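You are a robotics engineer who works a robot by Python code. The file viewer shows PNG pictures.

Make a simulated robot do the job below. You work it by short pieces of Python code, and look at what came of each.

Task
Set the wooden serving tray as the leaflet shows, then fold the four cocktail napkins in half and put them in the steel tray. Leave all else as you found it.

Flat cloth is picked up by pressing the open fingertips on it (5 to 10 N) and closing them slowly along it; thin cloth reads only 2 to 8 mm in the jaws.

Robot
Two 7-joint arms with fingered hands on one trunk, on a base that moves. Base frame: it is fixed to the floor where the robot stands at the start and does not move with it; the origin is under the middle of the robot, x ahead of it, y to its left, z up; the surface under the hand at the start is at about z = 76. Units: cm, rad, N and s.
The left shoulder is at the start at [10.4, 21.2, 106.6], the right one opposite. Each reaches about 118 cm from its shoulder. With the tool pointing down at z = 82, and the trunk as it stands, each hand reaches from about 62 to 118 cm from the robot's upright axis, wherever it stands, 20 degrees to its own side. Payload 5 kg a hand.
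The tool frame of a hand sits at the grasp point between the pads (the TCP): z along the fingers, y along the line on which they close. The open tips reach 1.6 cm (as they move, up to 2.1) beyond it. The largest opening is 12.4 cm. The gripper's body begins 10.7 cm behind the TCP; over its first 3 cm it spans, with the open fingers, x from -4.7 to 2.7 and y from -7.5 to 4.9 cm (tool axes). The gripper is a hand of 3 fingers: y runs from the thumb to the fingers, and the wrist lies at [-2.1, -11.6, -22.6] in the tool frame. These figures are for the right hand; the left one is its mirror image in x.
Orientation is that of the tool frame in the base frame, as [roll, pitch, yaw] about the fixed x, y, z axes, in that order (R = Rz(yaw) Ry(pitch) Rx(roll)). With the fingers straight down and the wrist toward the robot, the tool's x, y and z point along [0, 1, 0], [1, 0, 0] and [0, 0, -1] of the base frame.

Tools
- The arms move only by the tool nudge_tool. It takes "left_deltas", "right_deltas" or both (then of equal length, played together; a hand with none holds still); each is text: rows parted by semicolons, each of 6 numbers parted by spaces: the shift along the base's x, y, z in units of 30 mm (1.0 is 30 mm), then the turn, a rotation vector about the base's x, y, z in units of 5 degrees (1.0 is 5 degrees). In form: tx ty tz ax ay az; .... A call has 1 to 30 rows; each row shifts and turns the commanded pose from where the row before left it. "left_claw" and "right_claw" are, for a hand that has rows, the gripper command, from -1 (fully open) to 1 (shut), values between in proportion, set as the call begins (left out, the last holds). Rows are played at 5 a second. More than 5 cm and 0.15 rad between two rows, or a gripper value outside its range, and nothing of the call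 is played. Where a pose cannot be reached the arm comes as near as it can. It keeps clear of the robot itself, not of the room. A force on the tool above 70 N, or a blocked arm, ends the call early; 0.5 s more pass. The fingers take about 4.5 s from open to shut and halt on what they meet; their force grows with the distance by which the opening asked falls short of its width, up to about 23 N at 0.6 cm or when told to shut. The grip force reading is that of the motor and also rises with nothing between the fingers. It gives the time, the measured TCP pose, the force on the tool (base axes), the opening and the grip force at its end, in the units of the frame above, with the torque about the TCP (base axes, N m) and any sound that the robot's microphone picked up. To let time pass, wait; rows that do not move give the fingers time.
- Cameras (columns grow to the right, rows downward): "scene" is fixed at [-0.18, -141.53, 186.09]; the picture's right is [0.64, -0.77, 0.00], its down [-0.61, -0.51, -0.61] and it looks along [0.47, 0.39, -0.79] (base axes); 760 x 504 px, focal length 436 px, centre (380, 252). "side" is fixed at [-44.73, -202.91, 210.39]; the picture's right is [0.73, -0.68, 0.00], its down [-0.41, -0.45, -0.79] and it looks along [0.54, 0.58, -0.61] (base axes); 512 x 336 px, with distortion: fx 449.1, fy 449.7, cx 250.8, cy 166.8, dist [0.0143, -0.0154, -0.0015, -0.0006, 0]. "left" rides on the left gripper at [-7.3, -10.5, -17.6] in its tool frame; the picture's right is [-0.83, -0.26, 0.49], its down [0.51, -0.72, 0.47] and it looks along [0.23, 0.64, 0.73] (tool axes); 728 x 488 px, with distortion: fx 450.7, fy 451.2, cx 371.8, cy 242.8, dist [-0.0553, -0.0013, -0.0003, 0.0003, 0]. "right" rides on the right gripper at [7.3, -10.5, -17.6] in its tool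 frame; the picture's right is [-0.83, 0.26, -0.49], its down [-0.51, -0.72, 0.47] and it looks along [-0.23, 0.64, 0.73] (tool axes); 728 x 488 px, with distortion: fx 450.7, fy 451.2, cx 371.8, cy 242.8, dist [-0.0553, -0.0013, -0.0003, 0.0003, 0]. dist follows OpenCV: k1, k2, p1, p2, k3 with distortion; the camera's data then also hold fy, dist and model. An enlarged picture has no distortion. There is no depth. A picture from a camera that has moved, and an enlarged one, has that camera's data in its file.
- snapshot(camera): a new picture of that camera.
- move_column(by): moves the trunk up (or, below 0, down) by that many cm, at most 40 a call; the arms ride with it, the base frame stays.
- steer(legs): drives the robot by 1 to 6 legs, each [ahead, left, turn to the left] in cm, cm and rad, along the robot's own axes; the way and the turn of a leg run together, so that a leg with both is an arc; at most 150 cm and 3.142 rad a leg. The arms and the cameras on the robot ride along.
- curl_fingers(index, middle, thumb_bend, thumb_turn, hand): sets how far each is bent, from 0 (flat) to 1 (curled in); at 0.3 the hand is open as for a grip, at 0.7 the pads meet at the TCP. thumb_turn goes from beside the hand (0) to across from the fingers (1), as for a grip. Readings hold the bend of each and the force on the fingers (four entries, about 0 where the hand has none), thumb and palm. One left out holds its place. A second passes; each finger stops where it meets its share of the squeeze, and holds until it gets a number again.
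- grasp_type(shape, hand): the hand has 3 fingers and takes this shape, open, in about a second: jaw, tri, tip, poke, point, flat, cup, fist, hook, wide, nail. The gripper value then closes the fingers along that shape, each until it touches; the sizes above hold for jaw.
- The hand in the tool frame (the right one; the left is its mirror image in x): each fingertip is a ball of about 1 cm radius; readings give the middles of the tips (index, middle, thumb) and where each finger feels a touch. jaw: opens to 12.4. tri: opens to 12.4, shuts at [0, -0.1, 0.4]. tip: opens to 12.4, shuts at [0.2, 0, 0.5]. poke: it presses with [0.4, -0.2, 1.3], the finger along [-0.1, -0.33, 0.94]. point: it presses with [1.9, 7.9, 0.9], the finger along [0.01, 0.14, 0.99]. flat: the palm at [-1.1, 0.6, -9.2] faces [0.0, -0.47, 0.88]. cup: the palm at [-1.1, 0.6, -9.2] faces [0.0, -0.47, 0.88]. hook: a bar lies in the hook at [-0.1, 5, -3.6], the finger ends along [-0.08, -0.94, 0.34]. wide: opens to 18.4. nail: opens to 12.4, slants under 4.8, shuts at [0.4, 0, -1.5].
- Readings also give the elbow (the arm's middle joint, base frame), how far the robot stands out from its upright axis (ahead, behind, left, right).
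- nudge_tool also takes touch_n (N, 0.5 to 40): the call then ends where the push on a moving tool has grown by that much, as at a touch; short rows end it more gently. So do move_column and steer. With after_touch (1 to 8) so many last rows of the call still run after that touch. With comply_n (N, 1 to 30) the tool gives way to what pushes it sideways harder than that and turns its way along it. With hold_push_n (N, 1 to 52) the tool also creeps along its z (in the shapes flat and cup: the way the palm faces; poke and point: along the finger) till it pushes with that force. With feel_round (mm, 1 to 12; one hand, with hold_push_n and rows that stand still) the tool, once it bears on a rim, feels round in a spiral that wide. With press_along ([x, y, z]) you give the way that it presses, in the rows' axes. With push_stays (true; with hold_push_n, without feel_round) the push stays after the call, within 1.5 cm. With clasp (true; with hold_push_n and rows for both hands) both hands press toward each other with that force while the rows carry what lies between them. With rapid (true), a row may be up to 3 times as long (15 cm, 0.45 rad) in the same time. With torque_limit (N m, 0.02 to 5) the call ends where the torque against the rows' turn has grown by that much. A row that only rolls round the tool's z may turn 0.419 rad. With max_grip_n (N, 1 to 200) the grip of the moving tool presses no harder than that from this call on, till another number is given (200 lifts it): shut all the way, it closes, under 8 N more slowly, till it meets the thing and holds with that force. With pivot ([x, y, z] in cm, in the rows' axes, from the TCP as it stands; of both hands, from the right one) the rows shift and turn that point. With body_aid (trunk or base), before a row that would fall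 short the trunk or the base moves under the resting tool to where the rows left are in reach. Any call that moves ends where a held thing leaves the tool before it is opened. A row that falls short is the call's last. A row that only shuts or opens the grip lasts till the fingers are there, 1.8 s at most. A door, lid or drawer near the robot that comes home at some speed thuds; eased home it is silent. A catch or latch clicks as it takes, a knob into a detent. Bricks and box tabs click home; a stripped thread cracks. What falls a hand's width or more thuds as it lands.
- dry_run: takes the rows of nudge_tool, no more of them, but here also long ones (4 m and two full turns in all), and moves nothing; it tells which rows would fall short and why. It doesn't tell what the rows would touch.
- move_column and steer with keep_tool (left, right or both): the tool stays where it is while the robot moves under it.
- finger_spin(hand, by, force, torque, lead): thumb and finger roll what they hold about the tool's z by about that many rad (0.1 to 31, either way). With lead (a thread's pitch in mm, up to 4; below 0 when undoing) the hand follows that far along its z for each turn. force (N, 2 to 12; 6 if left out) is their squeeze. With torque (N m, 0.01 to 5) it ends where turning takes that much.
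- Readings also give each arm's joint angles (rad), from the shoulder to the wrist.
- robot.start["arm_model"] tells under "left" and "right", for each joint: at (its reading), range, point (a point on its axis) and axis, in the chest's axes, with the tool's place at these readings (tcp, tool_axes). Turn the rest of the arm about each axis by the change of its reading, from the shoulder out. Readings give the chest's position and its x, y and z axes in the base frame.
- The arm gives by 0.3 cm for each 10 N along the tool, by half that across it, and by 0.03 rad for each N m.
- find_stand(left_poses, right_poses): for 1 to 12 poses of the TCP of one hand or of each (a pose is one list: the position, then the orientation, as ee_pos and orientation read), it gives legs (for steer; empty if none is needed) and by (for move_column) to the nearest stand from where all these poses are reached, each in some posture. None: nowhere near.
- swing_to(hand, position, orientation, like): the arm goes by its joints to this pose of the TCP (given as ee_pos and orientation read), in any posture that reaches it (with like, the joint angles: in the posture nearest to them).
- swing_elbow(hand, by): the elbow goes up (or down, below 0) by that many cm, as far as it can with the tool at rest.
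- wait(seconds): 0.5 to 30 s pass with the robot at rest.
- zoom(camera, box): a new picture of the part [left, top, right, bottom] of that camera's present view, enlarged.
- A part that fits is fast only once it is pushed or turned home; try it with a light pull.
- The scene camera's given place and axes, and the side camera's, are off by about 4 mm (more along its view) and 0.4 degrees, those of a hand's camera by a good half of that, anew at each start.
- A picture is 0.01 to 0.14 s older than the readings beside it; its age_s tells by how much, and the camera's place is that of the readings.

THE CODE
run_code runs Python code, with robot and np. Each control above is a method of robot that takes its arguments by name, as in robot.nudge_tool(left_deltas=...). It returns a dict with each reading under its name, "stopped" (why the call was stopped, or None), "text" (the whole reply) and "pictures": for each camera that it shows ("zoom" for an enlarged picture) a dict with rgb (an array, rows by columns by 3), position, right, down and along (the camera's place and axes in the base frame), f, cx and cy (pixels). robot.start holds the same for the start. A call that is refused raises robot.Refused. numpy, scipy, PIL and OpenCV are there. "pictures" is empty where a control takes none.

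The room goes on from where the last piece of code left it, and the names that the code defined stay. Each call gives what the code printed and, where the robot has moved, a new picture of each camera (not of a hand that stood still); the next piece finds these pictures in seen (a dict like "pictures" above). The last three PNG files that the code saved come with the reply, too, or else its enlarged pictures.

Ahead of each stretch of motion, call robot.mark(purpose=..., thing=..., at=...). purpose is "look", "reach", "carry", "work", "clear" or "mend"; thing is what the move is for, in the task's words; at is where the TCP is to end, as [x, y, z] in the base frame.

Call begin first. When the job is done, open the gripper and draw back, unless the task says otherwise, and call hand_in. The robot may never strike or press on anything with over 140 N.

Request:
begin()

```text
The code runs in /workdir/runs/start0.
clock: 0.0
left_ee_pos: [65.56, -5.55, 97.57]
left_orientation: [-3.135, -0.002, 1.566]
left_contact_force: [0.0, 0.0, 0.0]
left_wrist_torque: [0.0, 0.0, 0.0]
left_width: 12.36
left_finger_force: 0.0
left_shape: jaw
left_bend: [0.3, 0.3, 0.3, 0.97]
left_finger forces: [0.0, 0.1, 0.1, 0.0, 0.0, 0.1]
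left_fingertips: [[-0.79, 7.1, 0.47], [1.51, 7.19, 0.51], [-0.03, -7.16, 0.21]]
left_joint angles: [2.41, 0.492, -1.452, 2.101, 1.18, -1.679, 1.559]
left_elbow: [53.28, 40.6, 115.28]
right_ee_pos: [43.0, -64.64, 98.11]
right_orientation: [3.136, 0.0, 1.567]
right_contact_force: [0.0, 0.0, 0.0]
right_wrist_torque: [0.0, 0.0, 0.0]
right_width: 12.36
right_finger_force: 0.0
right_shape: jaw
right_bend: [0.3, 0.3, 0.3, 0.97]
right_finger forces: [0.0, 0.0, 0.1, 0.1, 0.0, 0.1]
right_fingertips: [[0.92, 7.11, 0.39], [-1.59, 7.18, 0.47], [0.0, -7.16, 0.25]]
right_joint angles: [1.487, 2.337, -0.976, 2.101, 2.124, -0.705, -0.197]
right_elbow: [-11.29, -57.69, 128.81]
trunk travel left (down, up): [-25.4, 31.0]
robot x, y, heading: [-0.1, -0.45, -0.001]
stands out: [75.0, 30.0, 48.0, 74.0]
chest position: [8.77, 0.01, 107.77]
chest axes: [[0.7966, 0.0001, -0.6045], [-0.0001, 1.0, 0.0], [0.6045, 0.0001, 0.7966]]
at 0 s; pictures: scene, right, left, side
```

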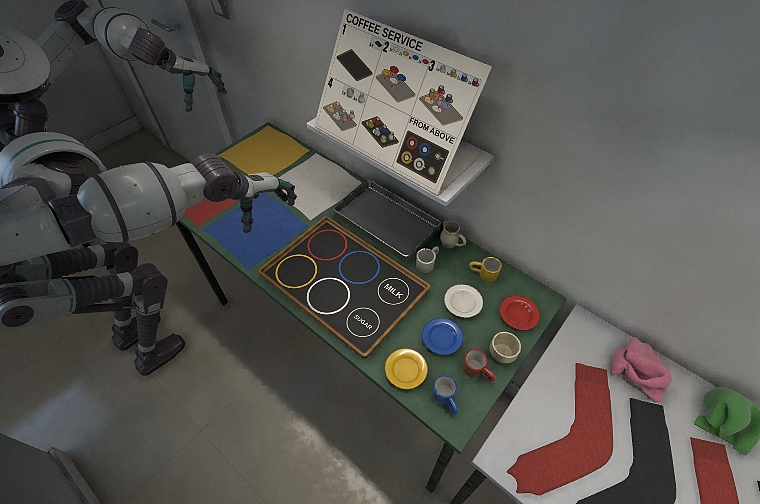

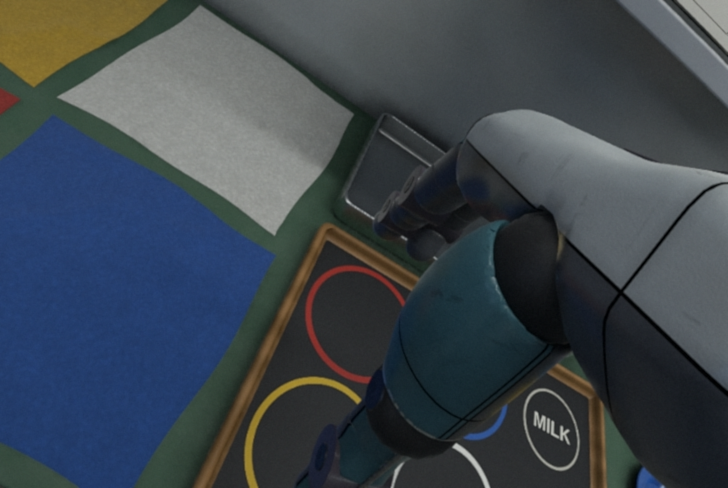

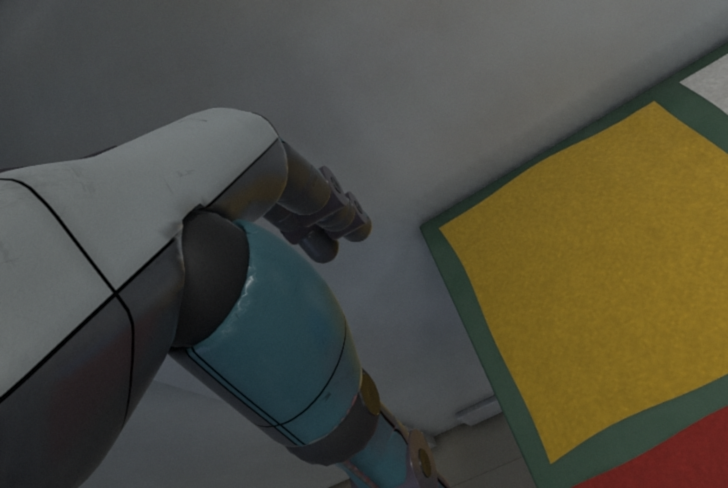

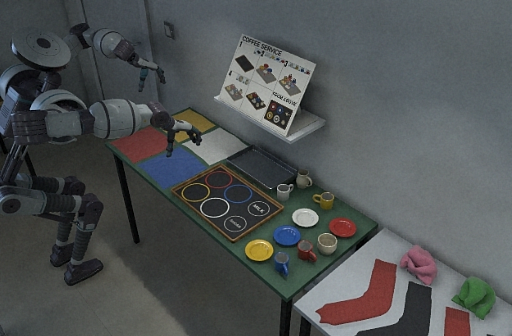

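```python
from PIL import Image
import cv2, json
print(robot.start.keys())
def save(p,name):
    Image.fromarray(np.asarray(p['rgb']).astype(np.uint8)).save(name)
z=robot.zoom(camera='scene',box=[305,0,505,200])
p=z['pictures']['zoom']; print(p['rgb'].shape, {k:v for k,v in p.items() if k!='rgb'})
save(p,'a.png')
z2=robot.zoom(camera='scene',box=[370,205,570,425])
save(z2['pictures']['zoom'],'b.png')
z3=robot.zoom(camera='scene',box=[250,170,460,370])
save(z3['pictures']['zoom'],'c.png')
print(robot.start['arm_model'])
```

```text
dict_keys(['stopped', 'text', 'clock', 'left_ee_pos', 'left_orientation', 'left_contact_force', 'left_wrist_torque', 'left_width', 'left_finger_force', 'left_shape', 'left_bend', 'left_finger forces', 'left_fingertips', 'left_joint angles', 'left_elbow', 'right_ee_pos', 'right_orientation', 'right_contact_force', 'right_wrist_torque', 'right_width', 'right_finger_force', 'right_shape', 'right_bend', 'right_finger forces', 'right_fingertips', 'right_joint angles', 'right_elbow', 'trunk travel left (down, up)', 'robot x, y, heading', 'stands out', 'chest position', 'chest axes', 'pictures', 'arm_model'])
(504, 760, 3) {'position': array([-1.8000e-01, -1.4153e+02,  1.8609e+02]), 'right': array([ 0.6429, -0.766 ,  0.    ]), 'down': array([-0.6084, -0.5106, -0.6076]), 'along': array([ 0.4654,  0.3906, -0.7942]), 'f': 1099.3, 'cx': 317.0, 'cy': 635.0, 'age_s': 0.024}
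{'left': {'at': [2.41013, 0.49166, -1.45211, 2.10103, 1.18054, -1.67936, 1.55771], 'range': [[-1.15192, 2.96706], [-0.40143, 2.56563], [-2.56563, 2.56563], [0.03491, 2.51327], [-2.86234, 2.86234], [-2.00713, 2.00713], [-3.00197, 3.00197]], 'point': [[2.0, 12.79, 0.0], [2.0, 21.17, 0.0], [10.45, 27.95, 9.41], [30.98, 40.62, 32.92], [31.75, 26.44, 36.26], [28.63, -3.4, 37.38], [33.91, -3.41, 35.84]], 'axis': [[0.0, -1.0, 0.0], [-0.7442, 0.0, 0.668], [-0.5888, -0.4722, -0.656], [0.7763, -0.1043, -0.6217], [0.1036, 0.9939, -0.0374], [-0.2797, -0.0069, -0.9601], [-0.9601, 0.0015, 0.2797]], 'slides': [False, False, False, False, False, False, False], 'tcp': [51.4, -5.55, 26.23], 'tool_axes': [[0.0032, 1.0, 0.0054], [0.8012, -0.0058, 0.5984], [0.5984, 0.0024, -0.8012]]}, 'right': {'at': [1.48685, 2.3363, -0.97494, 2.1012, 2.12459, -0.70564, -0.19705], 'range': [[-1.15192, 2.96706], [-0.40143, 2.56563], [-2.56563, 2.56563], [0.03491, 2.51327], [-2.86234, 2.86234], [-2.00713, 2.00713], [-3.00197, 3.00197]], 'point': [[2.0, -12.8, 0.0], [2.0, -21.17, 0.0], [-7.91, -31.52, 0.83], [-28.73, -57.73, 4.61], [-16.94, -62.84, 11.5], [10.17, -66.74, 23.81], [15.47, -66.75, 22.35]], 'axis': [[0.0, -1.0, 0.0], [-0.0838, 0.0, -0.9965], [-0.6904, -0.7211, 0.0581], [-0.3339, 0.3889, 0.8586], [0.9028, -0.1299, 0.4099], [-0.0548, -0.9803, -0.1899], [0.9638, -0.0023, -0.2666]], 'slides': [False, False, False, False, False, False, False], 'tcp': [33.1, -64.65, 12.99], 'tool_axes': [[0.0027, 1.0, 0.0012], [0.7929, -0.0028, 0.6093], [0.6093, -0.0007, -0.7929]]}}
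at 0 s; pictures: a.png, b.png, c.png
```

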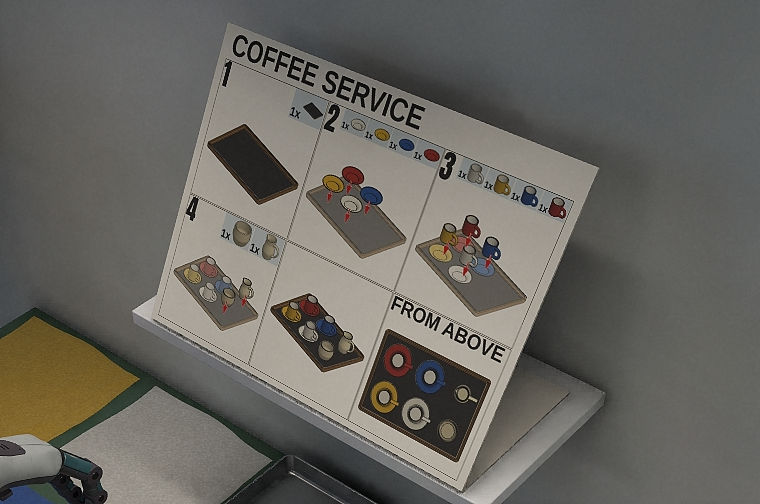

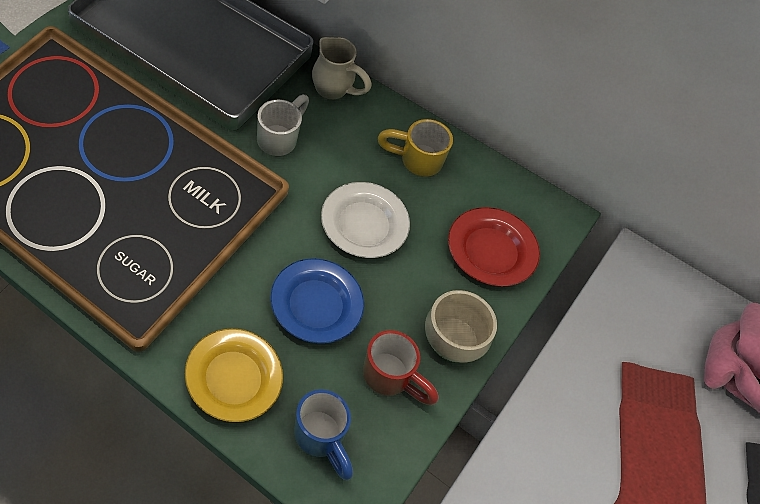

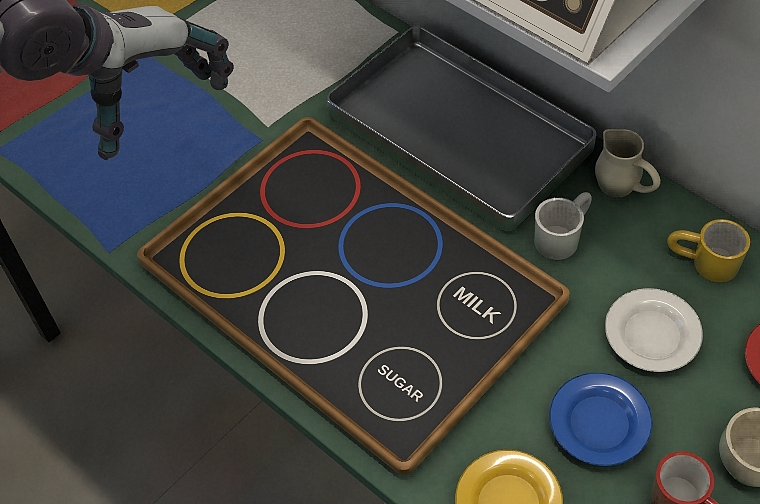

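```python
z=robot.zoom(camera='scene',box=[385,110,465,190]); save(z['pictures']['zoom'],'a.png')
z=robot.zoom(camera='scene',box=[310,65,410,160]); save(z['pictures']['zoom'],'b.png')
z=robot.zoom(camera='scene',box=[365,30,495,135]); save(z['pictures']['zoom'],'c.png')
```

```text
at 0 s; pictures: a.png, b.png, c.png
```

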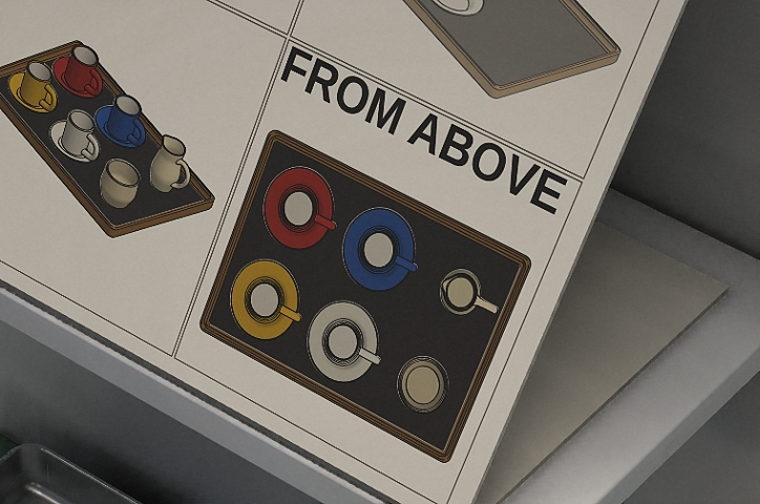

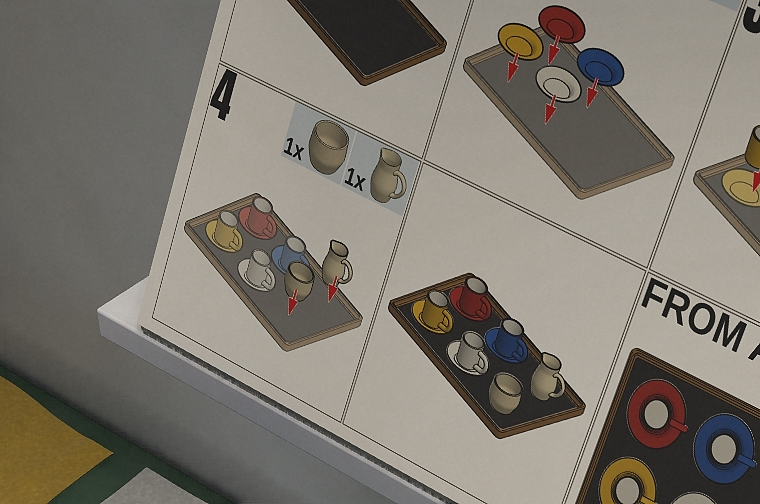

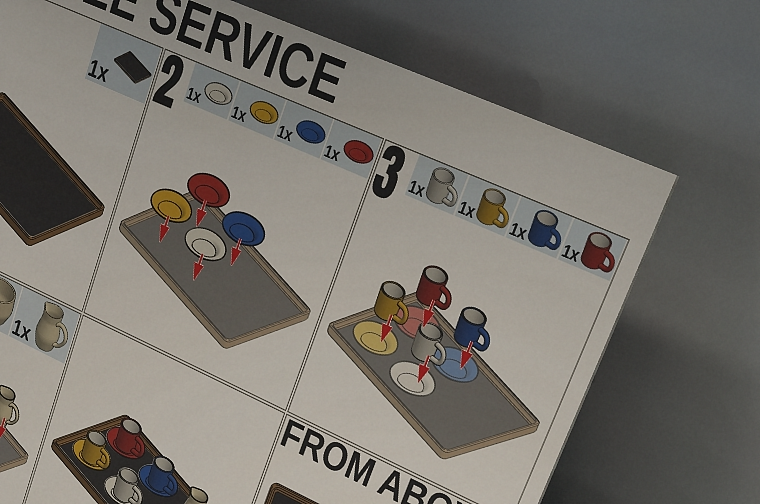

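```python
from scipy.spatial.transform import Rotation as Rot
from scipy.optimize import least_squares
from PIL import ImageDraw
P0=robot.start['pictures']
for k,p in P0.items(): print(k,{a:b for a,b in p.items() if a!='rgb'})
def camK(p):
    fx=p['f']; fy=p.get('fy',fx)
    K=np.array([[fx,0,p['cx']],[0,fy,p['cy']],[0,0,1.]])
    d=np.array(p.get('dist',[0,0,0,0,0]),float) if p.get('dist') is not None else np.zeros(5)
    R=np.array([p['right'],p['down'],p['along']],float)
    return K,d,R,np.array(p['position'],float)
def proj(p,X):
    K,d,R,c=camK(p); X=np.asarray(X,float); sh=X.shape
    Xc=(X.reshape(-1,3)-c)@R.T
    x=Xc[:,0]/Xc[:,2]; y=Xc[:,1]/Xc[:,2]; r2=x*x+y*y
    k1,k2,p1,p2,k3=d
    rad=1+k1*r2+k2*r2**2+k3*r2**3
    xd=x*rad+2*p1*x*y+p2*(r2+2*x*x); yd=y*rad+p1*(r2+2*y*y)+2*p2*x*y
    uv=np.stack([K[0,0]*xd+K[0,2],K[1,1]*yd+K[1,2]],-1)
    uv[(Xc[:,2]<=0)|(r2>3)]=-1e4
    return uv.reshape(sh[:-1]+(2,))
def ray(p,uv):
    K,d,R,c=camK(p)
    n=cv2.undistortPoints(np.array(uv,float).reshape(-1,1,2),K,d).reshape(-1,2)
    v=np.c_[n,np.ones(len(n))]@R
    return c,v/np.linalg.norm(v,axis=1,keepdims=True)
def hit(p,uv,z):
    c,v=ray(p,uv); t=(z-c[2])/v[:,2]
    r=c+v*t[:,None]
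    return r[0] if np.ndim(uv)==1 else r
def tri(obs):
    A=np.zeros((3,3)); b=np.zeros(3)
    for p,uv in obs:
        c,v=ray(p,uv); v=v[0]; M=np.eye(3)-np.outer(v,v); A+=M; b+=M@c
    X=np.linalg.solve(A,b)
    return X,[np.round(proj(p,X)-np.array(uv),1) for p,uv in obs]
def ortho(p,z,x0,x1,y0,y1,s=10,grid=5):
    # picture: up = +x, right = -y
    xs=x1-(np.arange(int((x1-x0)*s))+.5)/s; ys=y1-(np.arange(int((y1-y0)*s))+.5)/s
    Y,X=np.meshgrid(ys,xs); uv=proj(p,np.stack([X,Y,np.full_like(X,z)],-1)).astype(np.float32)
    im=cv2.remap(np.asarray(p['rgb']).astype(np.uint8),uv[...,0]-.5,uv[...,1]-.5,cv2.INTER_CUBIC)
    I=Image.fromarray(im)
    if grid:
        D=ImageDraw.Draw(I,'RGBA')
        for x in np.arange(np.ceil(x0/grid)*grid,x1,grid):
            D.line([(0,(x1-x)*s),(I.width,(x1-x)*s)],fill=(255,255,255,50)); D.text((2,(x1-x)*s-10),'%g'%x,fill=(0,255,255,255))
        for y in np.arange(np.ceil(y0/grid)*grid,y1,grid):
            D.line([((y1-y)*s,0),((y1-y)*s,I.height)],fill=(255,255,255,50)); D.text(((y1-y)*s+2,2),'%g'%y,fill=(0,255,255,255))
    return I
zs=robot.zoom(camera='scene',box=[170,110,580,460])['pictures']['zoom']
ortho(zs,76,15,95,-165,-5,s=8).save('a.png')
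zd=robot.zoom(camera='side',box=[95,95,385,310])['pictures']['zoom']
ortho(zd,76,15,95,-165,-5,s=8).save('b.png')
ortho(P0['right'],76,15,95,-125,-5,s=8).save('c.png')
```

```text
scene {'position': array([-1.8000e-01, -1.4153e+02,  1.8609e+02]), 'right': array([ 0.6429, -0.766 ,  0.    ]), 'down': array([-0.6084, -0.5106, -0.6076]), 'along': array([ 0.4654,  0.3906, -0.7942]), 'f': 436.2, 'cx': 380.0, 'cy': 252.0, 'age_s': 0.024}
right {'position': array([ 32.36, -57.26, 115.63]), 'right': array([ 0.2563, -0.8309,  0.4939]), 'down': array([-0.7206, -0.5049, -0.4754]), 'along': array([ 0.6444, -0.234 , -0.7281]), 'f': 450.7, 'cx': 371.8, 'cy': 242.8, 'fy': 451.2, 'dist': array([-0.0553, -0.0013, -0.0003,  0.0003,  0.    ]), 'model': 'radial', 'age_s': 0.03}
left {'position': array([ 55.17, -12.84, 115.27]), 'right': array([-0.2707, -0.8271, -0.4925]), 'down': array([-0.7222,  0.5128, -0.4642]), 'along': array([ 0.6365,  0.23  , -0.7361]), 'f': 450.7, 'cx': 371.8, 'cy': 242.8, 'fy': 451.2, 'dist': array([-0.0553, -0.0013, -0.0003,  0.0003,  0.    ]), 'model': 'radial', 'age_s': 0.036}
side {'position': array([ -44.73, -202.91,  210.39]), 'right': array([ 0.7323, -0.681 ,  0.    ]), 'down': array([-0.4139, -0.445 , -0.7941]), 'along': array([ 0.5408,  0.5815, -0.6077]), 'f': 449.1, 'cx': 250.8, 'cy': 166.8, 'fy': 449.7, 'dist': array([ 0.0143, -0.0154, -0.0015, -0.0006,  0.    ]), 'model': 'radial', 'age_s': 0.041}
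at 0 s; pictures: a.png, b.png, c.png
```

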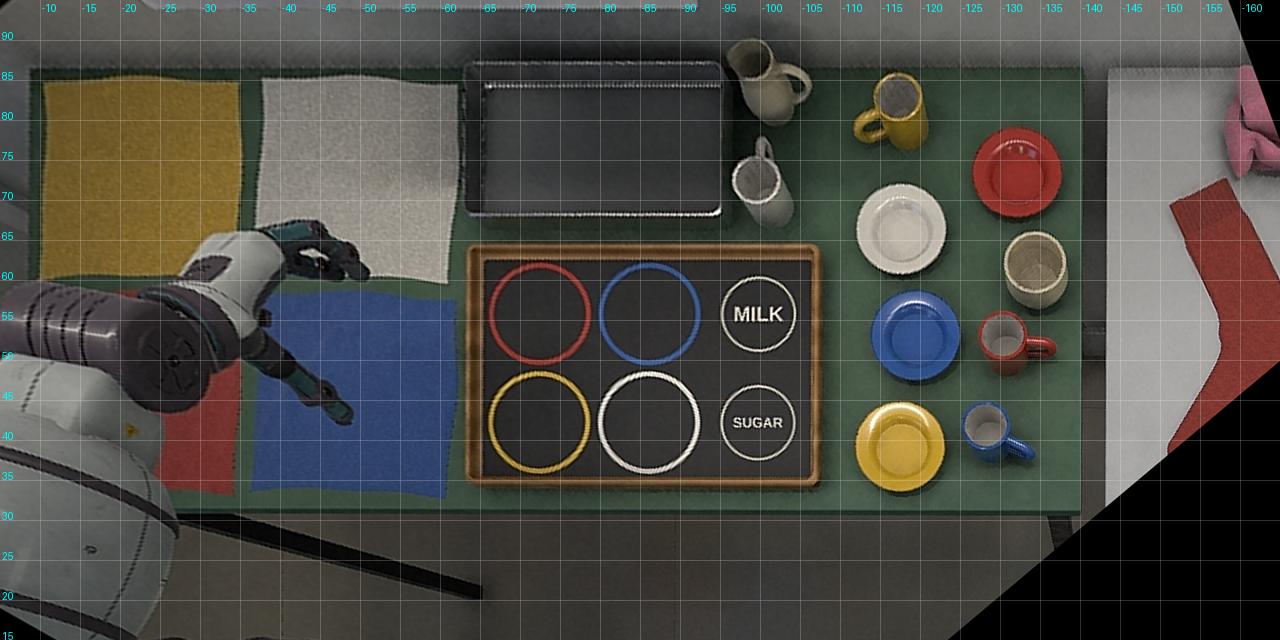

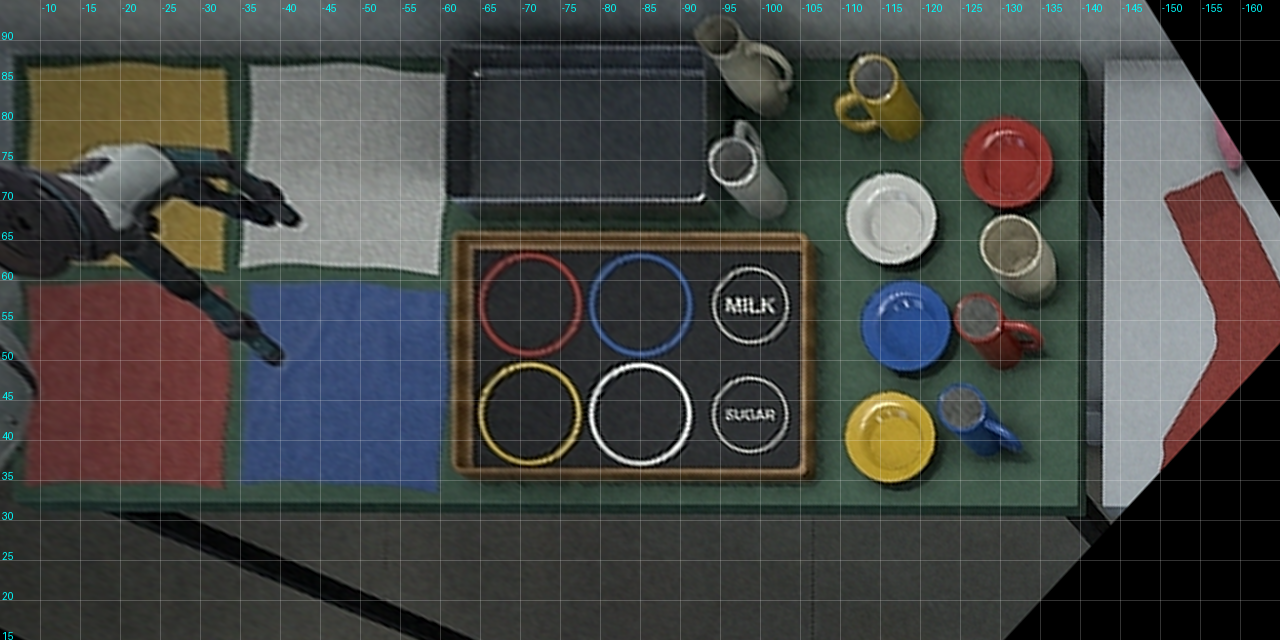

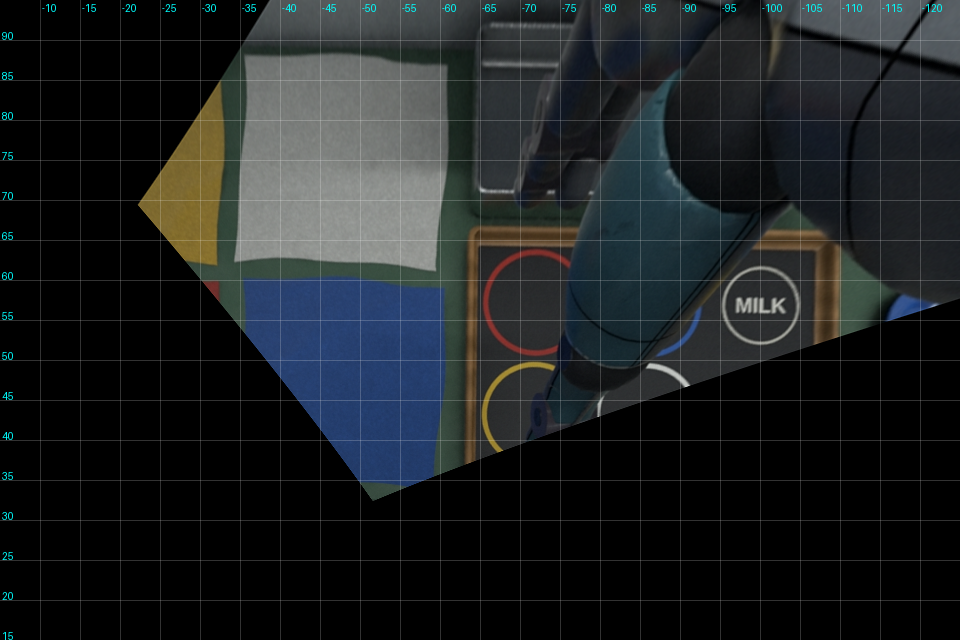

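```python
Z={}
def zm(cam,box,name=None):
    p=robot.zoom(camera=cam,box=box)['pictures']['zoom']
    if name: save(p,name)
    return p
Z['s_shelf']=zm('scene',[290,90,510,236],'a.png')
Z['d_shelf']=zm('side',[195,70,345,170],'b.png')
Z['d_dish']=zm('side',[230,160,390,300],'c.png')
for k in Z: print(k,Z[k]['rgb'].shape)
```

```text
s_shelf (504, 760, 3)
d_shelf (333, 512, 3)
d_dish (333, 512, 3)
at 0 s; pictures: a.png, b.png, c.png
```

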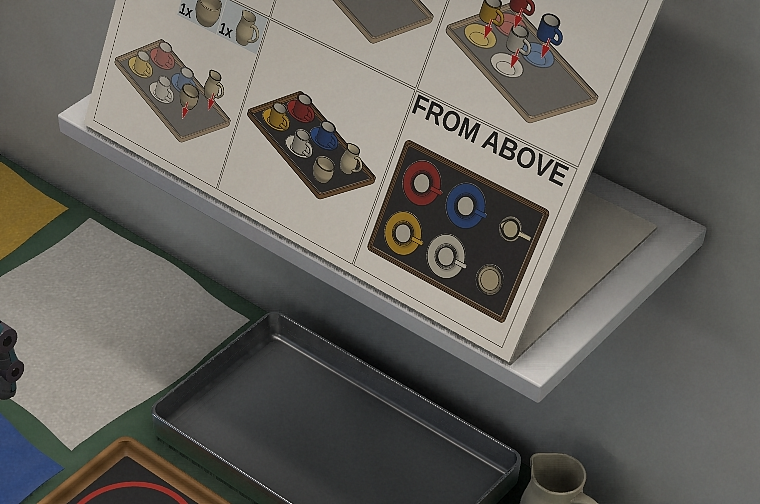

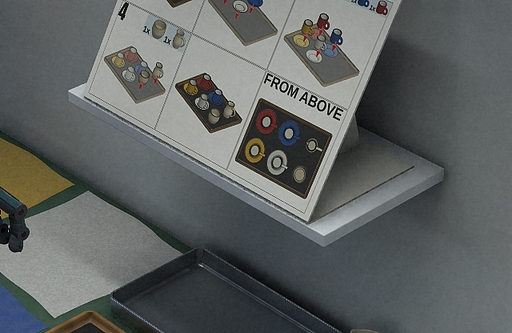

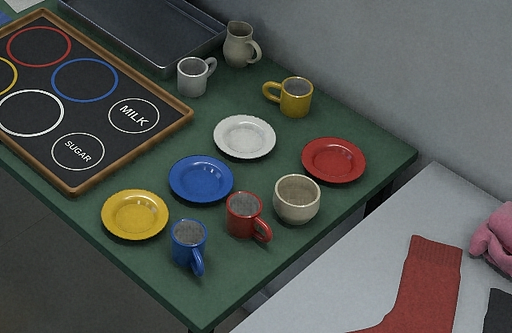

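```python
for n,a,b in [('FL',(58,115),(68,91)),('FR',(540,389),(324,236)),('BR',(706,228),(444,168)),('FRb',(538,402),(324,246)),('leafR',(511,362),(308,222))]:
    print(n,tri([(Z['s_shelf'],a),(Z['d_shelf'],b)]))
Z['s_nap']=zm('scene',[175,115,385,275],'a.png')
Z['d_nap']=zm('side',[100,98,260,204],'b.png')
Z['s_tray']=zm('scene',[250,170,460,370])
Z['d_tray']=zm('side',[165,138,305,248],'c.png')
```

```text
FL (array([ 61.66983005, -64.56779432, 115.38367523]), [array([ 1.7, -0.6]), array([-1. ,  0.1])])
FR (array([  63.90772092, -108.12551439,  112.95278385]), [array([ 3.9, -3. ]), array([-2.2,  1.5])])
BR (array([  85.6409491 , -107.99719908,  112.8078186 ]), [array([ 4.2, -4.7]), array([-2.3,  2.5])])
FRb (array([  64.17893644, -107.99646961,  111.3708028 ]), [array([ 3.7, -2.8]), array([-2.2,  1.4])])
leafR (array([  64.09419883, -105.45631485,  113.56118545]), [array([ 2.9, -2.2]), array([-1.6,  1.1])])
at 0 s; pictures: a.png, b.png, c.png
```

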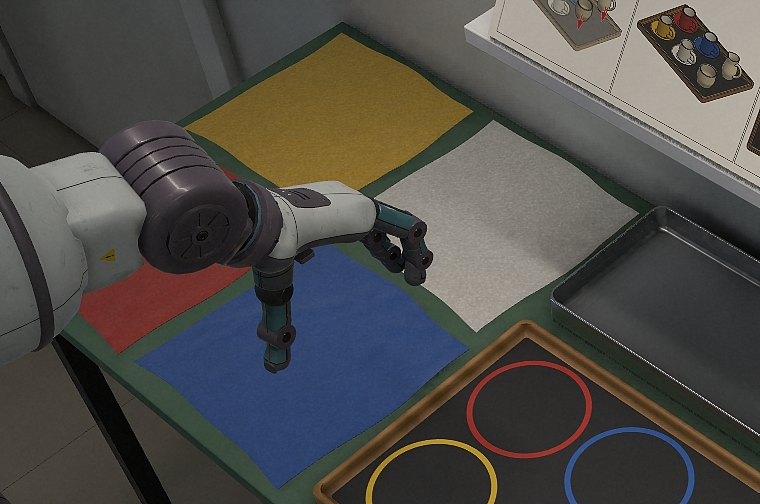

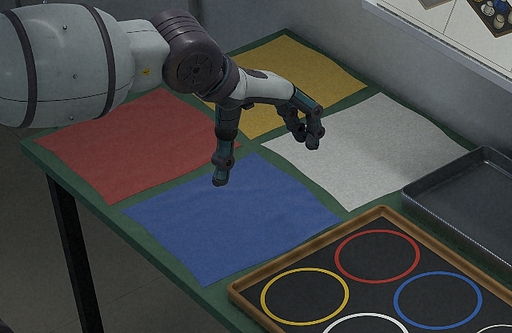

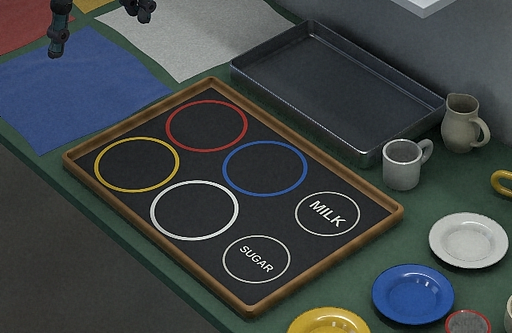

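```python
def cor(p,v):
    q=dict(p); Rr=Rot.from_rotvec(v[3:6]).as_matrix()
    q['position']=np.array(p['position'])+v[:3]
    for k in('right','down','along'): q[k]=Rr@np.array(p[k])
    return q
sn,dn,L0,R0=Z['s_nap'],Z['d_nap'],P0['left'],P0['right']
def o2w(u,v,x1=95,y1=-5,s=8,z=76): return np.array([x1-v/s,y1-u/s,z])
pts={
'Yfl':('t',[('s',sn,(343,34)),('d',dn,(286,34)),('l',L0,(440,229))]),
'Yfr':('t',[('s',sn,(473,111)),('d',dn,(367,86)),('l',L0,(654,101))]),
'Ynl':('t',[('s',sn,(185,128)),('l',L0,(551,464))]),
'Wfl':('t',[('s',sn,(493,121)),('d',dn,(380,93)),('r',R0,(200,6)),('l',L0,(680,82))]),
'Wfr':('t',[('s',sn,(639,212)),('d',dn,(470,150)),('r',R0,(354,114))]),
'Wnr':('t',[('s',sn,(476,331)),('d',dn,(349,211)),('r',R0,(274,235))]),
'Wnl':('t',[('d',dn,(260,143)),('r',R0,(57,97))]),
'Bfl':('t',[('d',dn,(254,152)),('r',R0,(54,116))]),
'Bfr':('t',[('s',sn,(468,348)),('d',dn,(342,219)),('r',R0,(275,256))]),
'Bnr':('t',[('s',sn,(277,487)),('d',dn,(204,286))]),
'Bnl':('t',[('s',sn,(135,360)),('d',dn,(120,210))]),
'Rnr':('t',[('s',sn,(118,352)),('d',dn,(109,205))]),
'Rfr':('t',[('d',dn,(242,146)),('r',R0,(21,99))]),
'Tfl':('t',[('s',sn,(343,22)),('d',dn,(287,28)),('l',L0,(420,226))]),
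'shFL':('f',[('s',Z['s_shelf'],(58,115)),('d',Z['d_shelf'],(68,91))]),
'shFR':('f',[('s',Z['s_shelf'],(540,389)),('d',Z['d_shelf'],(324,236))]),
'shBR':('f',[('s',Z['s_shelf'],(706,228)),('d',Z['d_shelf'],(444,168))]),
}
ringo={'red':((540,313.5),(530.5,304),(537,302)),'blue':((650,313.5),(641,304.5),None),'yellow':((539,422),(529.5,414),(534,414.5)),'white':((649,422.5),(640.5,414),None),'milk':((758.5,314),(750.5,305),(761,305.5)),'sugar':((758,422.5),(750,414),None)}
for k,(a,b,c) in ringo.items():
    ob=[('s',zs,proj(zs,o2w(*a))),('d',zd,proj(zd,o2w(*b)))]
    if c: ob.append(('r',R0,proj(R0,o2w(*c))))
    pts['ring_'+k]=('g',ob)
pts['Tfr']=('t',[('s',zs,proj(zs,o2w(1083,68))),('d',Z['d_dish'],(418,151))])
def BA(pts,cams,verbose=True):
    names=list(pts); ci={c:i for i,c in enumerate(cams)}
    X0=[tri([(p,uv) for c,p,uv in pts[n][1]])[0] if len(pts[n][1])>1 else hit(pts[n][1][0][1],pts[n][1][0][2],76) for n in names]
    x0=np.r_[np.zeros(6*len(cams)),76,76.5,np.ravel(X0)]
    def f(x):
        r=[]; n0=6*len(cams); zt,zg=x[n0:n0+2]; X=x[n0+2:].reshape(-1,3)
        for c,i in ci.items():
            sp,sr=cams[c]; r+=list(x[6*i:6*i+3]/sp)+list(x[6*i+3:6*i+6]/np.radians(sr))
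        for n,Xi in zip(names,X):
            t,ob=pts[n]
            if t=='t': r.append((Xi[2]-zt)/.1)
            if t=='g': r.append((Xi[2]-zg)/.03)
            for c,p,uv in ob:
                r+=list((proj(cor(p,x[6*ci[c]:6*ci[c]+6]),Xi)-np.array(uv))/1.0)
        return np.array(r)
    s=least_squares(f,x0,loss='soft_l1'); x=s.x; n0=6*len(cams)
    C={c:x[6*i:6*i+6] for c,i in ci.items()}; X=dict(zip(names,x[n0+2:].reshape(-1,3)))
    if verbose:
        print('cost',s.cost,'zt,zg',x[n0:n0+2])
        for c in C: print(c,np.round(C[c][:3],2),np.round(np.degrees(C[c][3:]),2))
        for n in names: print(n,np.round(X[n],2),[np.round(proj(cor(p,C[c]),X[n])-np.array(uv),1).tolist() for c,p,uv in pts[n][1]])
    return C,X
C,XX=BA(pts,{'s':(.5,.35),'d':(.5,.35),'l':(.35,.35),'r':(.35,.35)})
```

```text
cost 9.019720976665264 zt,zg [76.3822328  76.90467965]
s [-0.03 -0.06  0.32] [ 0.5  -0.06 -0.06]
d [ 0.07  0.13 -0.07] [ 0.18  0.19 -0.03]
l [ 0.24 -0.04  0.04] [ 0.   -0.19  0.08]
r [-0.28  0.01 -0.15] [-0.2   0.34  0.22]
Yfl [85.87 -8.5  76.37] [[-0.1, -0.3], [-0.9, 0.8], [-0.0, -0.5]]
Yfr [ 85.59 -33.05  76.42] [[0.1, 0.7], [0.1, -0.1], [-0.2, 0.1]]
Ynl [60.98 -7.86 76.36] [[-0.0, -0.3], [0.1, 0.0]]
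Wfl [ 85.96 -36.14  76.36] [[-0.1, -0.1], [-0.1, -0.8], [0.2, 0.3], [0.0, 0.0]]
Wfr [ 85.2  -60.7   76.42] [[-0.4, -0.0], [1.2, 1.6], [-0.3, -0.3]]
Wnr [ 60.21 -59.4   76.36] [[-0.1, 0.0], [-0.4, -0.1], [0.4, -0.2]]
Wnl [ 61.1  -34.74  76.4 ] [[0.2, 0.7], [-0.1, -0.2]]
Bfl [ 58.99 -36.02  76.39] [[0.4, -0.2], [-0.2, 0.2]]
Bfr [ 57.97 -60.49  76.39] [[0.0, -0.2], [-0.3, 0.8], [0.1, -0.2]]
Bnr [ 33.21 -59.1   76.39] [[0.3, -0.2], [-0.5, 0.2]]
Bnl [ 34.22 -34.53  76.38] [[-0.1, 0.1], [0.1, -0.3]]
Rnr [ 33.73 -32.19  76.37] [[-0.3, 0.3], [0.5, -0.4]]
Rfr [ 58.73 -32.89  76.37] [[0.1, -1.3], [-0.1, 0.4]]
Tfl [87.59 -6.64 76.39] [[0.5, -0.1], [-0.4, -0.1], [0.1, 0.2]]
shFL [ 66.13 -58.42 111.38] [[-0.2, 0.0], [0.3, -0.1]]
shFR [  65.22 -106.72  111.8 ] [[0.1, -0.1], [-0.1, 0.1]]
shBR [  86.94 -106.81  111.94] [[0.1, -0.1], [-0.2, 0.2]]
ring_red [ 56.06 -71.7   76.91] [[0.4, 0.1], [0.1, -0.1], [-0.3, 0.1]]
ring_blue [ 55.93 -85.44  76.9 ] [[-0.0, 0.0], [0.0, -0.1]]
ring_yellow [ 42.45 -71.45  76.9 ] [[-0.1, -0.1], [0.0, -0.2], [0.1, 0.1]]
ring_white [ 42.33 -85.32  76.9 ] [[0.1, 0.0], [-0.1, -0.0]]
ring_milk [ 55.82 -99.04  76.9 ] [[0.0, -0.1], [-0.1, -0.1], [0.0, 0.0]]
ring_sugar [ 42.27 -98.97  76.9 ] [[0.1, -0.0], [-0.1, 0.1]]
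Tfr [  86.5  -139.6    76.38] [[-0.1, 0.5], [0.2, -0.5]]
at 0 s; pictures: none, as the robot has not moved
```

```python
def zc(cam,box,name=None):
    p=robot.zoom(camera=cam,box=box)['pictures']['zoom']
    if name: save(p,name)
    return cor(p,C[{'scene':'s','side':'d'}[cam]]) if cam in('scene','side') else p
A1=zc('scene',[395,210,545,310],'a.png')
A2=zc('scene',[375,315,530,420],'b.png')
A3=zc('scene',[415,275,555,368],'c.png')
```

```text
at 0 s; pictures: a.png, b.png, c.png
```

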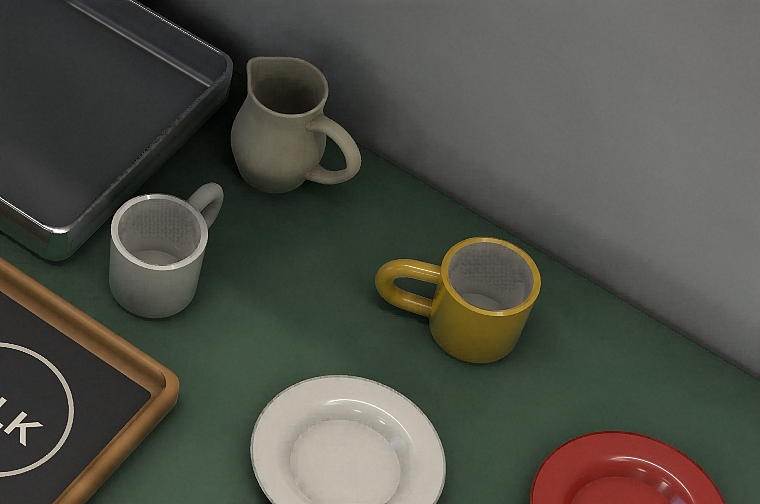

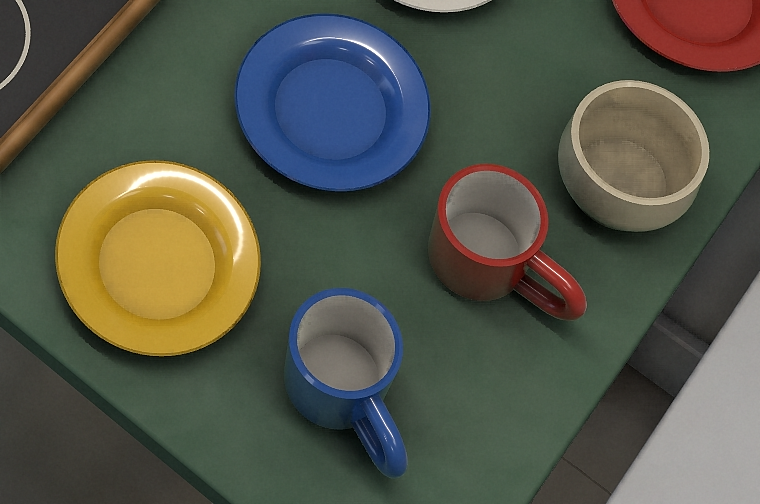

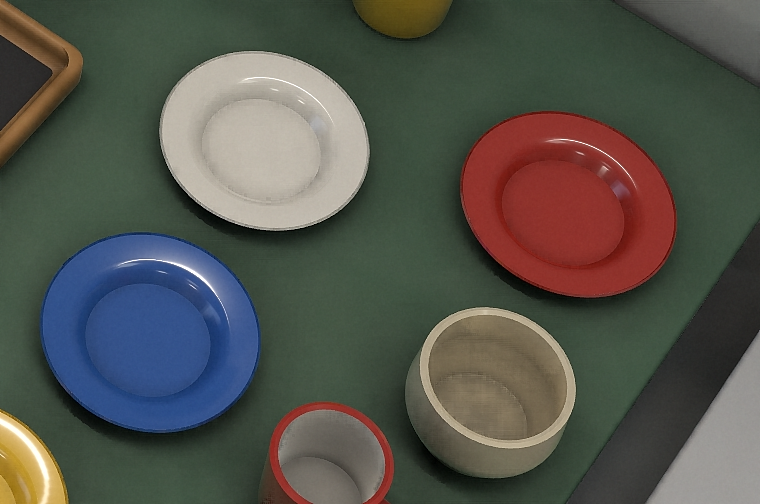

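```python
B1=zc('side',[268,163,353,219],'a.png')
B2=zc('side',[240,222,325,280],'b.png')
B3=zc('side',[280,202,365,260],'c.png')
```

```text
at 0 s; pictures: a.png, b.png, c.png
```

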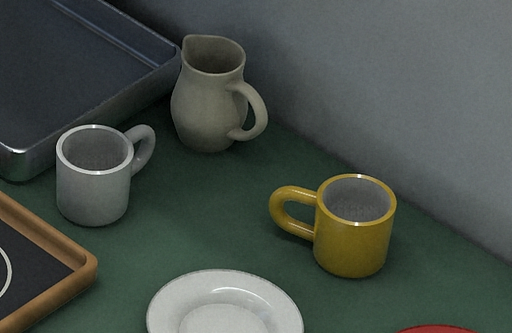

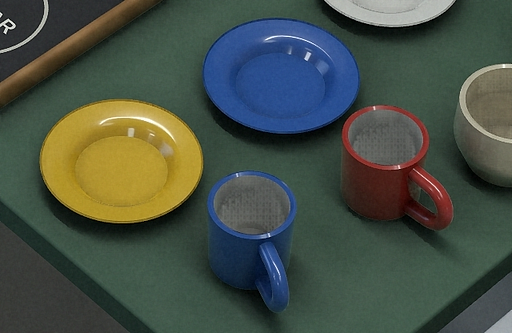

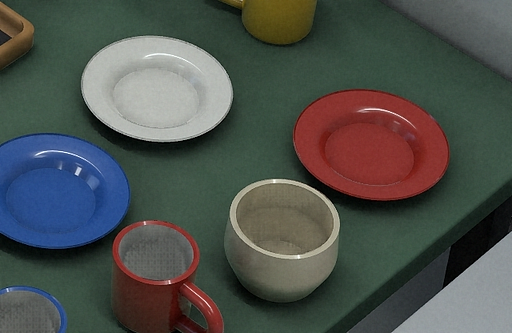

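```python
th=np.linspace(0,2*np.pi,720)
def circ(c,r): return np.c_[c[0]+r*np.cos(th),c[1]+r*np.sin(th),np.full_like(th,c[2])]
def bb(p,c,r):
    uv=proj(p,circ(c,r)); return np.array([uv[:,0].min(),uv[:,1].min(),uv[:,0].max(),uv[:,1].max()])
def fitc(obs,z=None):
    p,b=obs[0]; c0=hit(p,((b[0]+b[2])/2,(b[1]+b[3])/2),z or 79)
    def f(x):
        r=np.concatenate([bb(p,x[:3],x[3])-np.array(b) for p,b in obs]); r=np.nan_to_num(r)
        return np.r_[r,(x[2]-z)*100] if z else r
    s=least_squares(f,np.r_[c0,4]); return s.x,np.round(s.fun,1)
rim={
'sy':[(A2,(55,160,261,356)),(B2,(39,98,204,223))],
'sb':[(A2,(235,14,431,191)),(A3,(40,232,261,433)),(B2,(202,18,361,134))],
'sw':[(A3,(159,51,370,231)),(B3,(80,35,234,142))],
'sr':[(A3,(460,111,677,298)),(B3,(293,89,450,201))],
'sy_well':[(A2,(99,208,215,319)),(B2,(75,136,169,207))],
'sb_well':[(A2,(275,59,386,160)),(A3,(86,283,211,396)),(B2,(235,52,326,117))],
'sw_well':[(A3,(202,98,321,201)),(B3,(112,68,200,129))],
'sr_well':[(A3,(502,159,625,266)),(B3,(325,122,414,185))],
'cb':[(A2,(289,288,404,399)),(B2,(208,171,297,239))],
'cr':[(A2,(438,164,549,266)),(B2,(342,105,429,170)),(B3,(112,220,200,286))],
'cw':[(A1,(111,194,208,270)),(B1,(56,124,134,174))],
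'cy':[(A1,(441,237,541,316)),(B1,(316,173,397,227))],
'sugar':[(A2,(571,80,710,205)),(A3,(420,307,576,448)),(B3,(230,179,341,259))],
}
OB={}
for k,o in rim.items():
    x,r=fitc(o); OB[k]=x; print(k,np.round(x,2),r)
hand_={'cb':[(A2,(395,462)),(B2,(280,292))],'cr':[(A2,(577,305)),(B2,(446,210))],'cw':[(A1,(215,196)),(B1,(149,141))],'cy':[(A1,(385,281)),(B1,(276,205))],'jug':[(A1,(353,158)),(B1,(261,113))],'spout':[(A1,(250,59)),(B1,(185,37))],'jugrim':[(A1,(291,86)),(B1,(216,55))]}
for k,o in hand_.items():
    X,r=tri(o); print(k,np.round(X,2),r, np.degrees(np.arctan2(*(X-OB[k][:3])[[1,0]])) if k in OB else '')
```

```text
sy [  38.86 -116.94   77.88    5.6 ] [-0.2 -0.3  0.1  0.3  0.3  0.5 -0.2 -0.4]
sb [  52.63 -118.87   77.73    5.58] [-0.3 -0.3 -0.   0.2 -0.2  0.3  0.4 -0.3  0.3  0.4 -0.2 -0.4]
sw [  65.71 -117.11   77.85    5.61] [-0.4 -0.2  0.3  0.2  0.4  0.5 -0.4 -0.4]
sr [  72.69 -131.44   77.72    5.58] [-0.4  0.3  0.1 -0.1 -0.1  0.4  0.4 -0.6]
sy_well [  38.98 -116.87   76.51    3.19] [-0.2 -0.1  0.3  0.1  0.2  0.2 -0.4 -0.1]
sb_well [  52.56 -118.91   76.86    3.17] [ 0.2 -0.3  0.2 -0.7 -0.4  0.1 -0.1  0.7  0.6 -0.3 -0.5  0.3]
sw_well [  65.77 -117.08   76.7     3.21] [-0.6  0.2  0.4 -0.1  0.5  0.1 -0.3 -0.2]
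sr_well [  72.61 -131.47   76.83    3.18] [-0.2  0.5  0.1 -0.4 -0.2 -0.2  0.3  0.1]
cb [  39.92 -128.08   81.73    2.9 ] [ 0.4 -0.  -0.5  0.1 -0.1 -0.4  0.4  0.2]
cr [  50.64 -130.07   81.68    2.9 ] [-0.3 -0.2 -0.8  0.8  0.1 -0.   0.6  0.1  0.6  0.1  0.1 -0.8]
cw [  69.29 -100.73   81.82    2.88] [ 0.1 -0.4 -0.1  0.4  0.2  0.  -0.2 -0. ]
cy [  79.19 -117.6    81.63    2.91] [-0.3 -0.3 -0.1  0.6  0.5  0.4  0.1 -0.8]
sugar [  59.43 -133.92   81.53    3.7 ] [ 0.2 -0.2 -0.4  0.1 -0.2 -0.1  0.   0.3  0.6 -0.4 -0.1  0.1]
cb [  37.16 -133.22   79.88] [array([ 0.4, -0.1]), array([-0.3,  0. ])] -118.20743175380893
cr [  50.08 -135.99   79.83] [array([ 0.3, -0.1]), array([-0.1,  0. ])] -95.44150770389146
cw [  75.66 -100.57   78.85] [array([-0.6,  0.3]), array([ 0.7, -0.4])] 1.4237305115795134
cy [  76.57 -112.39   79.34] [array([ 0.1, -0.1]), array([ 0.1, -0.1])] 116.70043845921506
jug [  81.31 -106.55   81.98] [array([ 0.1, -0.1]), array([ 0.1, -0.1])] 
spout [ 82.34 -97.85  83.86] [array([-1.2,  0.8]), array([ 1.1, -0.7])] 
jugrim [  82.04 -101.18   84.09] [array([ 0.1, -0.1]), array([ 0.1, -0.1])]
at 0 s; pictures: none, as the robot has not moved
```

```python
H1=zc('scene',[190,140,316,240],'a.png')
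H2=zc('scene',[120,20,246,120],'b.png')
T1=zc('scene',[250,205,376,305],'c.png')
AM=robot.start['arm_model']
def fk(h,q,cp,cR):
    m=AM[h]; R=np.eye(3); t=np.zeros(3); P=[];A=[]
    for i in range(7):
        p=R@np.array(m['point'][i])+t; a=R@np.array(m['axis'][i]); a/=np.linalg.norm(a)
        P.append(p);A.append(a)
        Ri=Rot.from_rotvec(a*(q[i]-m['at'][i])).as_matrix()
        R=Ri@R; t=Ri@(t-p)+p
    tcp=R@np.array(m['tcp'])+t; Rt=R@np.array(m['tool_axes']).T
    return cp+cR@tcp, cR@Rt, np.array(P)@cR.T+cp, np.array(A)@cR.T
S=robot.start
cp=np.array(S['chest position']); cR=np.array(S['chest axes']).T
for h in('left','right'):
    p,R,P,A=fk(h,S[h+'_joint angles'],cp,cR); print(h,p.round(2),Rot.from_matrix(R).as_euler('xyz').round(3)); print(P.round(1))
    print('in tool', ((P[4:]-p)@R).round(1), (A[4:]@R).round(2))
```

```text
left [65.59 -5.53 97.6 ] [-3.134e+00 -1.000e-03  1.566e+00]
[[ 10.4  12.8 106.6]
 [ 10.4  21.2 106.6]
 [ 22.8  28.  108.9]
 [ 53.3  40.7 115.3]
 [ 56.   26.5 117.5]
 [ 54.2  -3.4 120.2]
 [ 57.5  -3.4 115.8]]
in tool [[ 32.   -9.9 -19.8]
 [  2.1 -11.6 -22.6]
 [  2.1  -8.3 -18.2]] [[ 0.99  0.06  0.09]
 [-0.01 -0.8   0.6 ]
 [-0.   -0.6  -0.8 ]]
right [ 42.96 -64.69  98.1 ] [3.136e+00 1.000e-03 1.567e+00]
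[[ 10.4 -12.8 106.6]
 [ 10.4 -21.2 106.6]
 [  3.  -31.5 113.2]
 [-11.3 -57.7 128.8]
 [  2.2 -62.8 127.2]
 [ 31.2 -66.8 120.6]
 [ 34.6 -66.8 116.2]]
in tool [[  1.7 -40.6 -29.3]
 [ -2.1 -11.6 -22.5]
 [ -2.1  -8.3 -18.2]] [[-0.13  0.97  0.23]
 [-0.98 -0.16  0.12]
 [-0.    0.6   0.8 ]]
at 0 s; pictures: a.png, b.png, c.png
```

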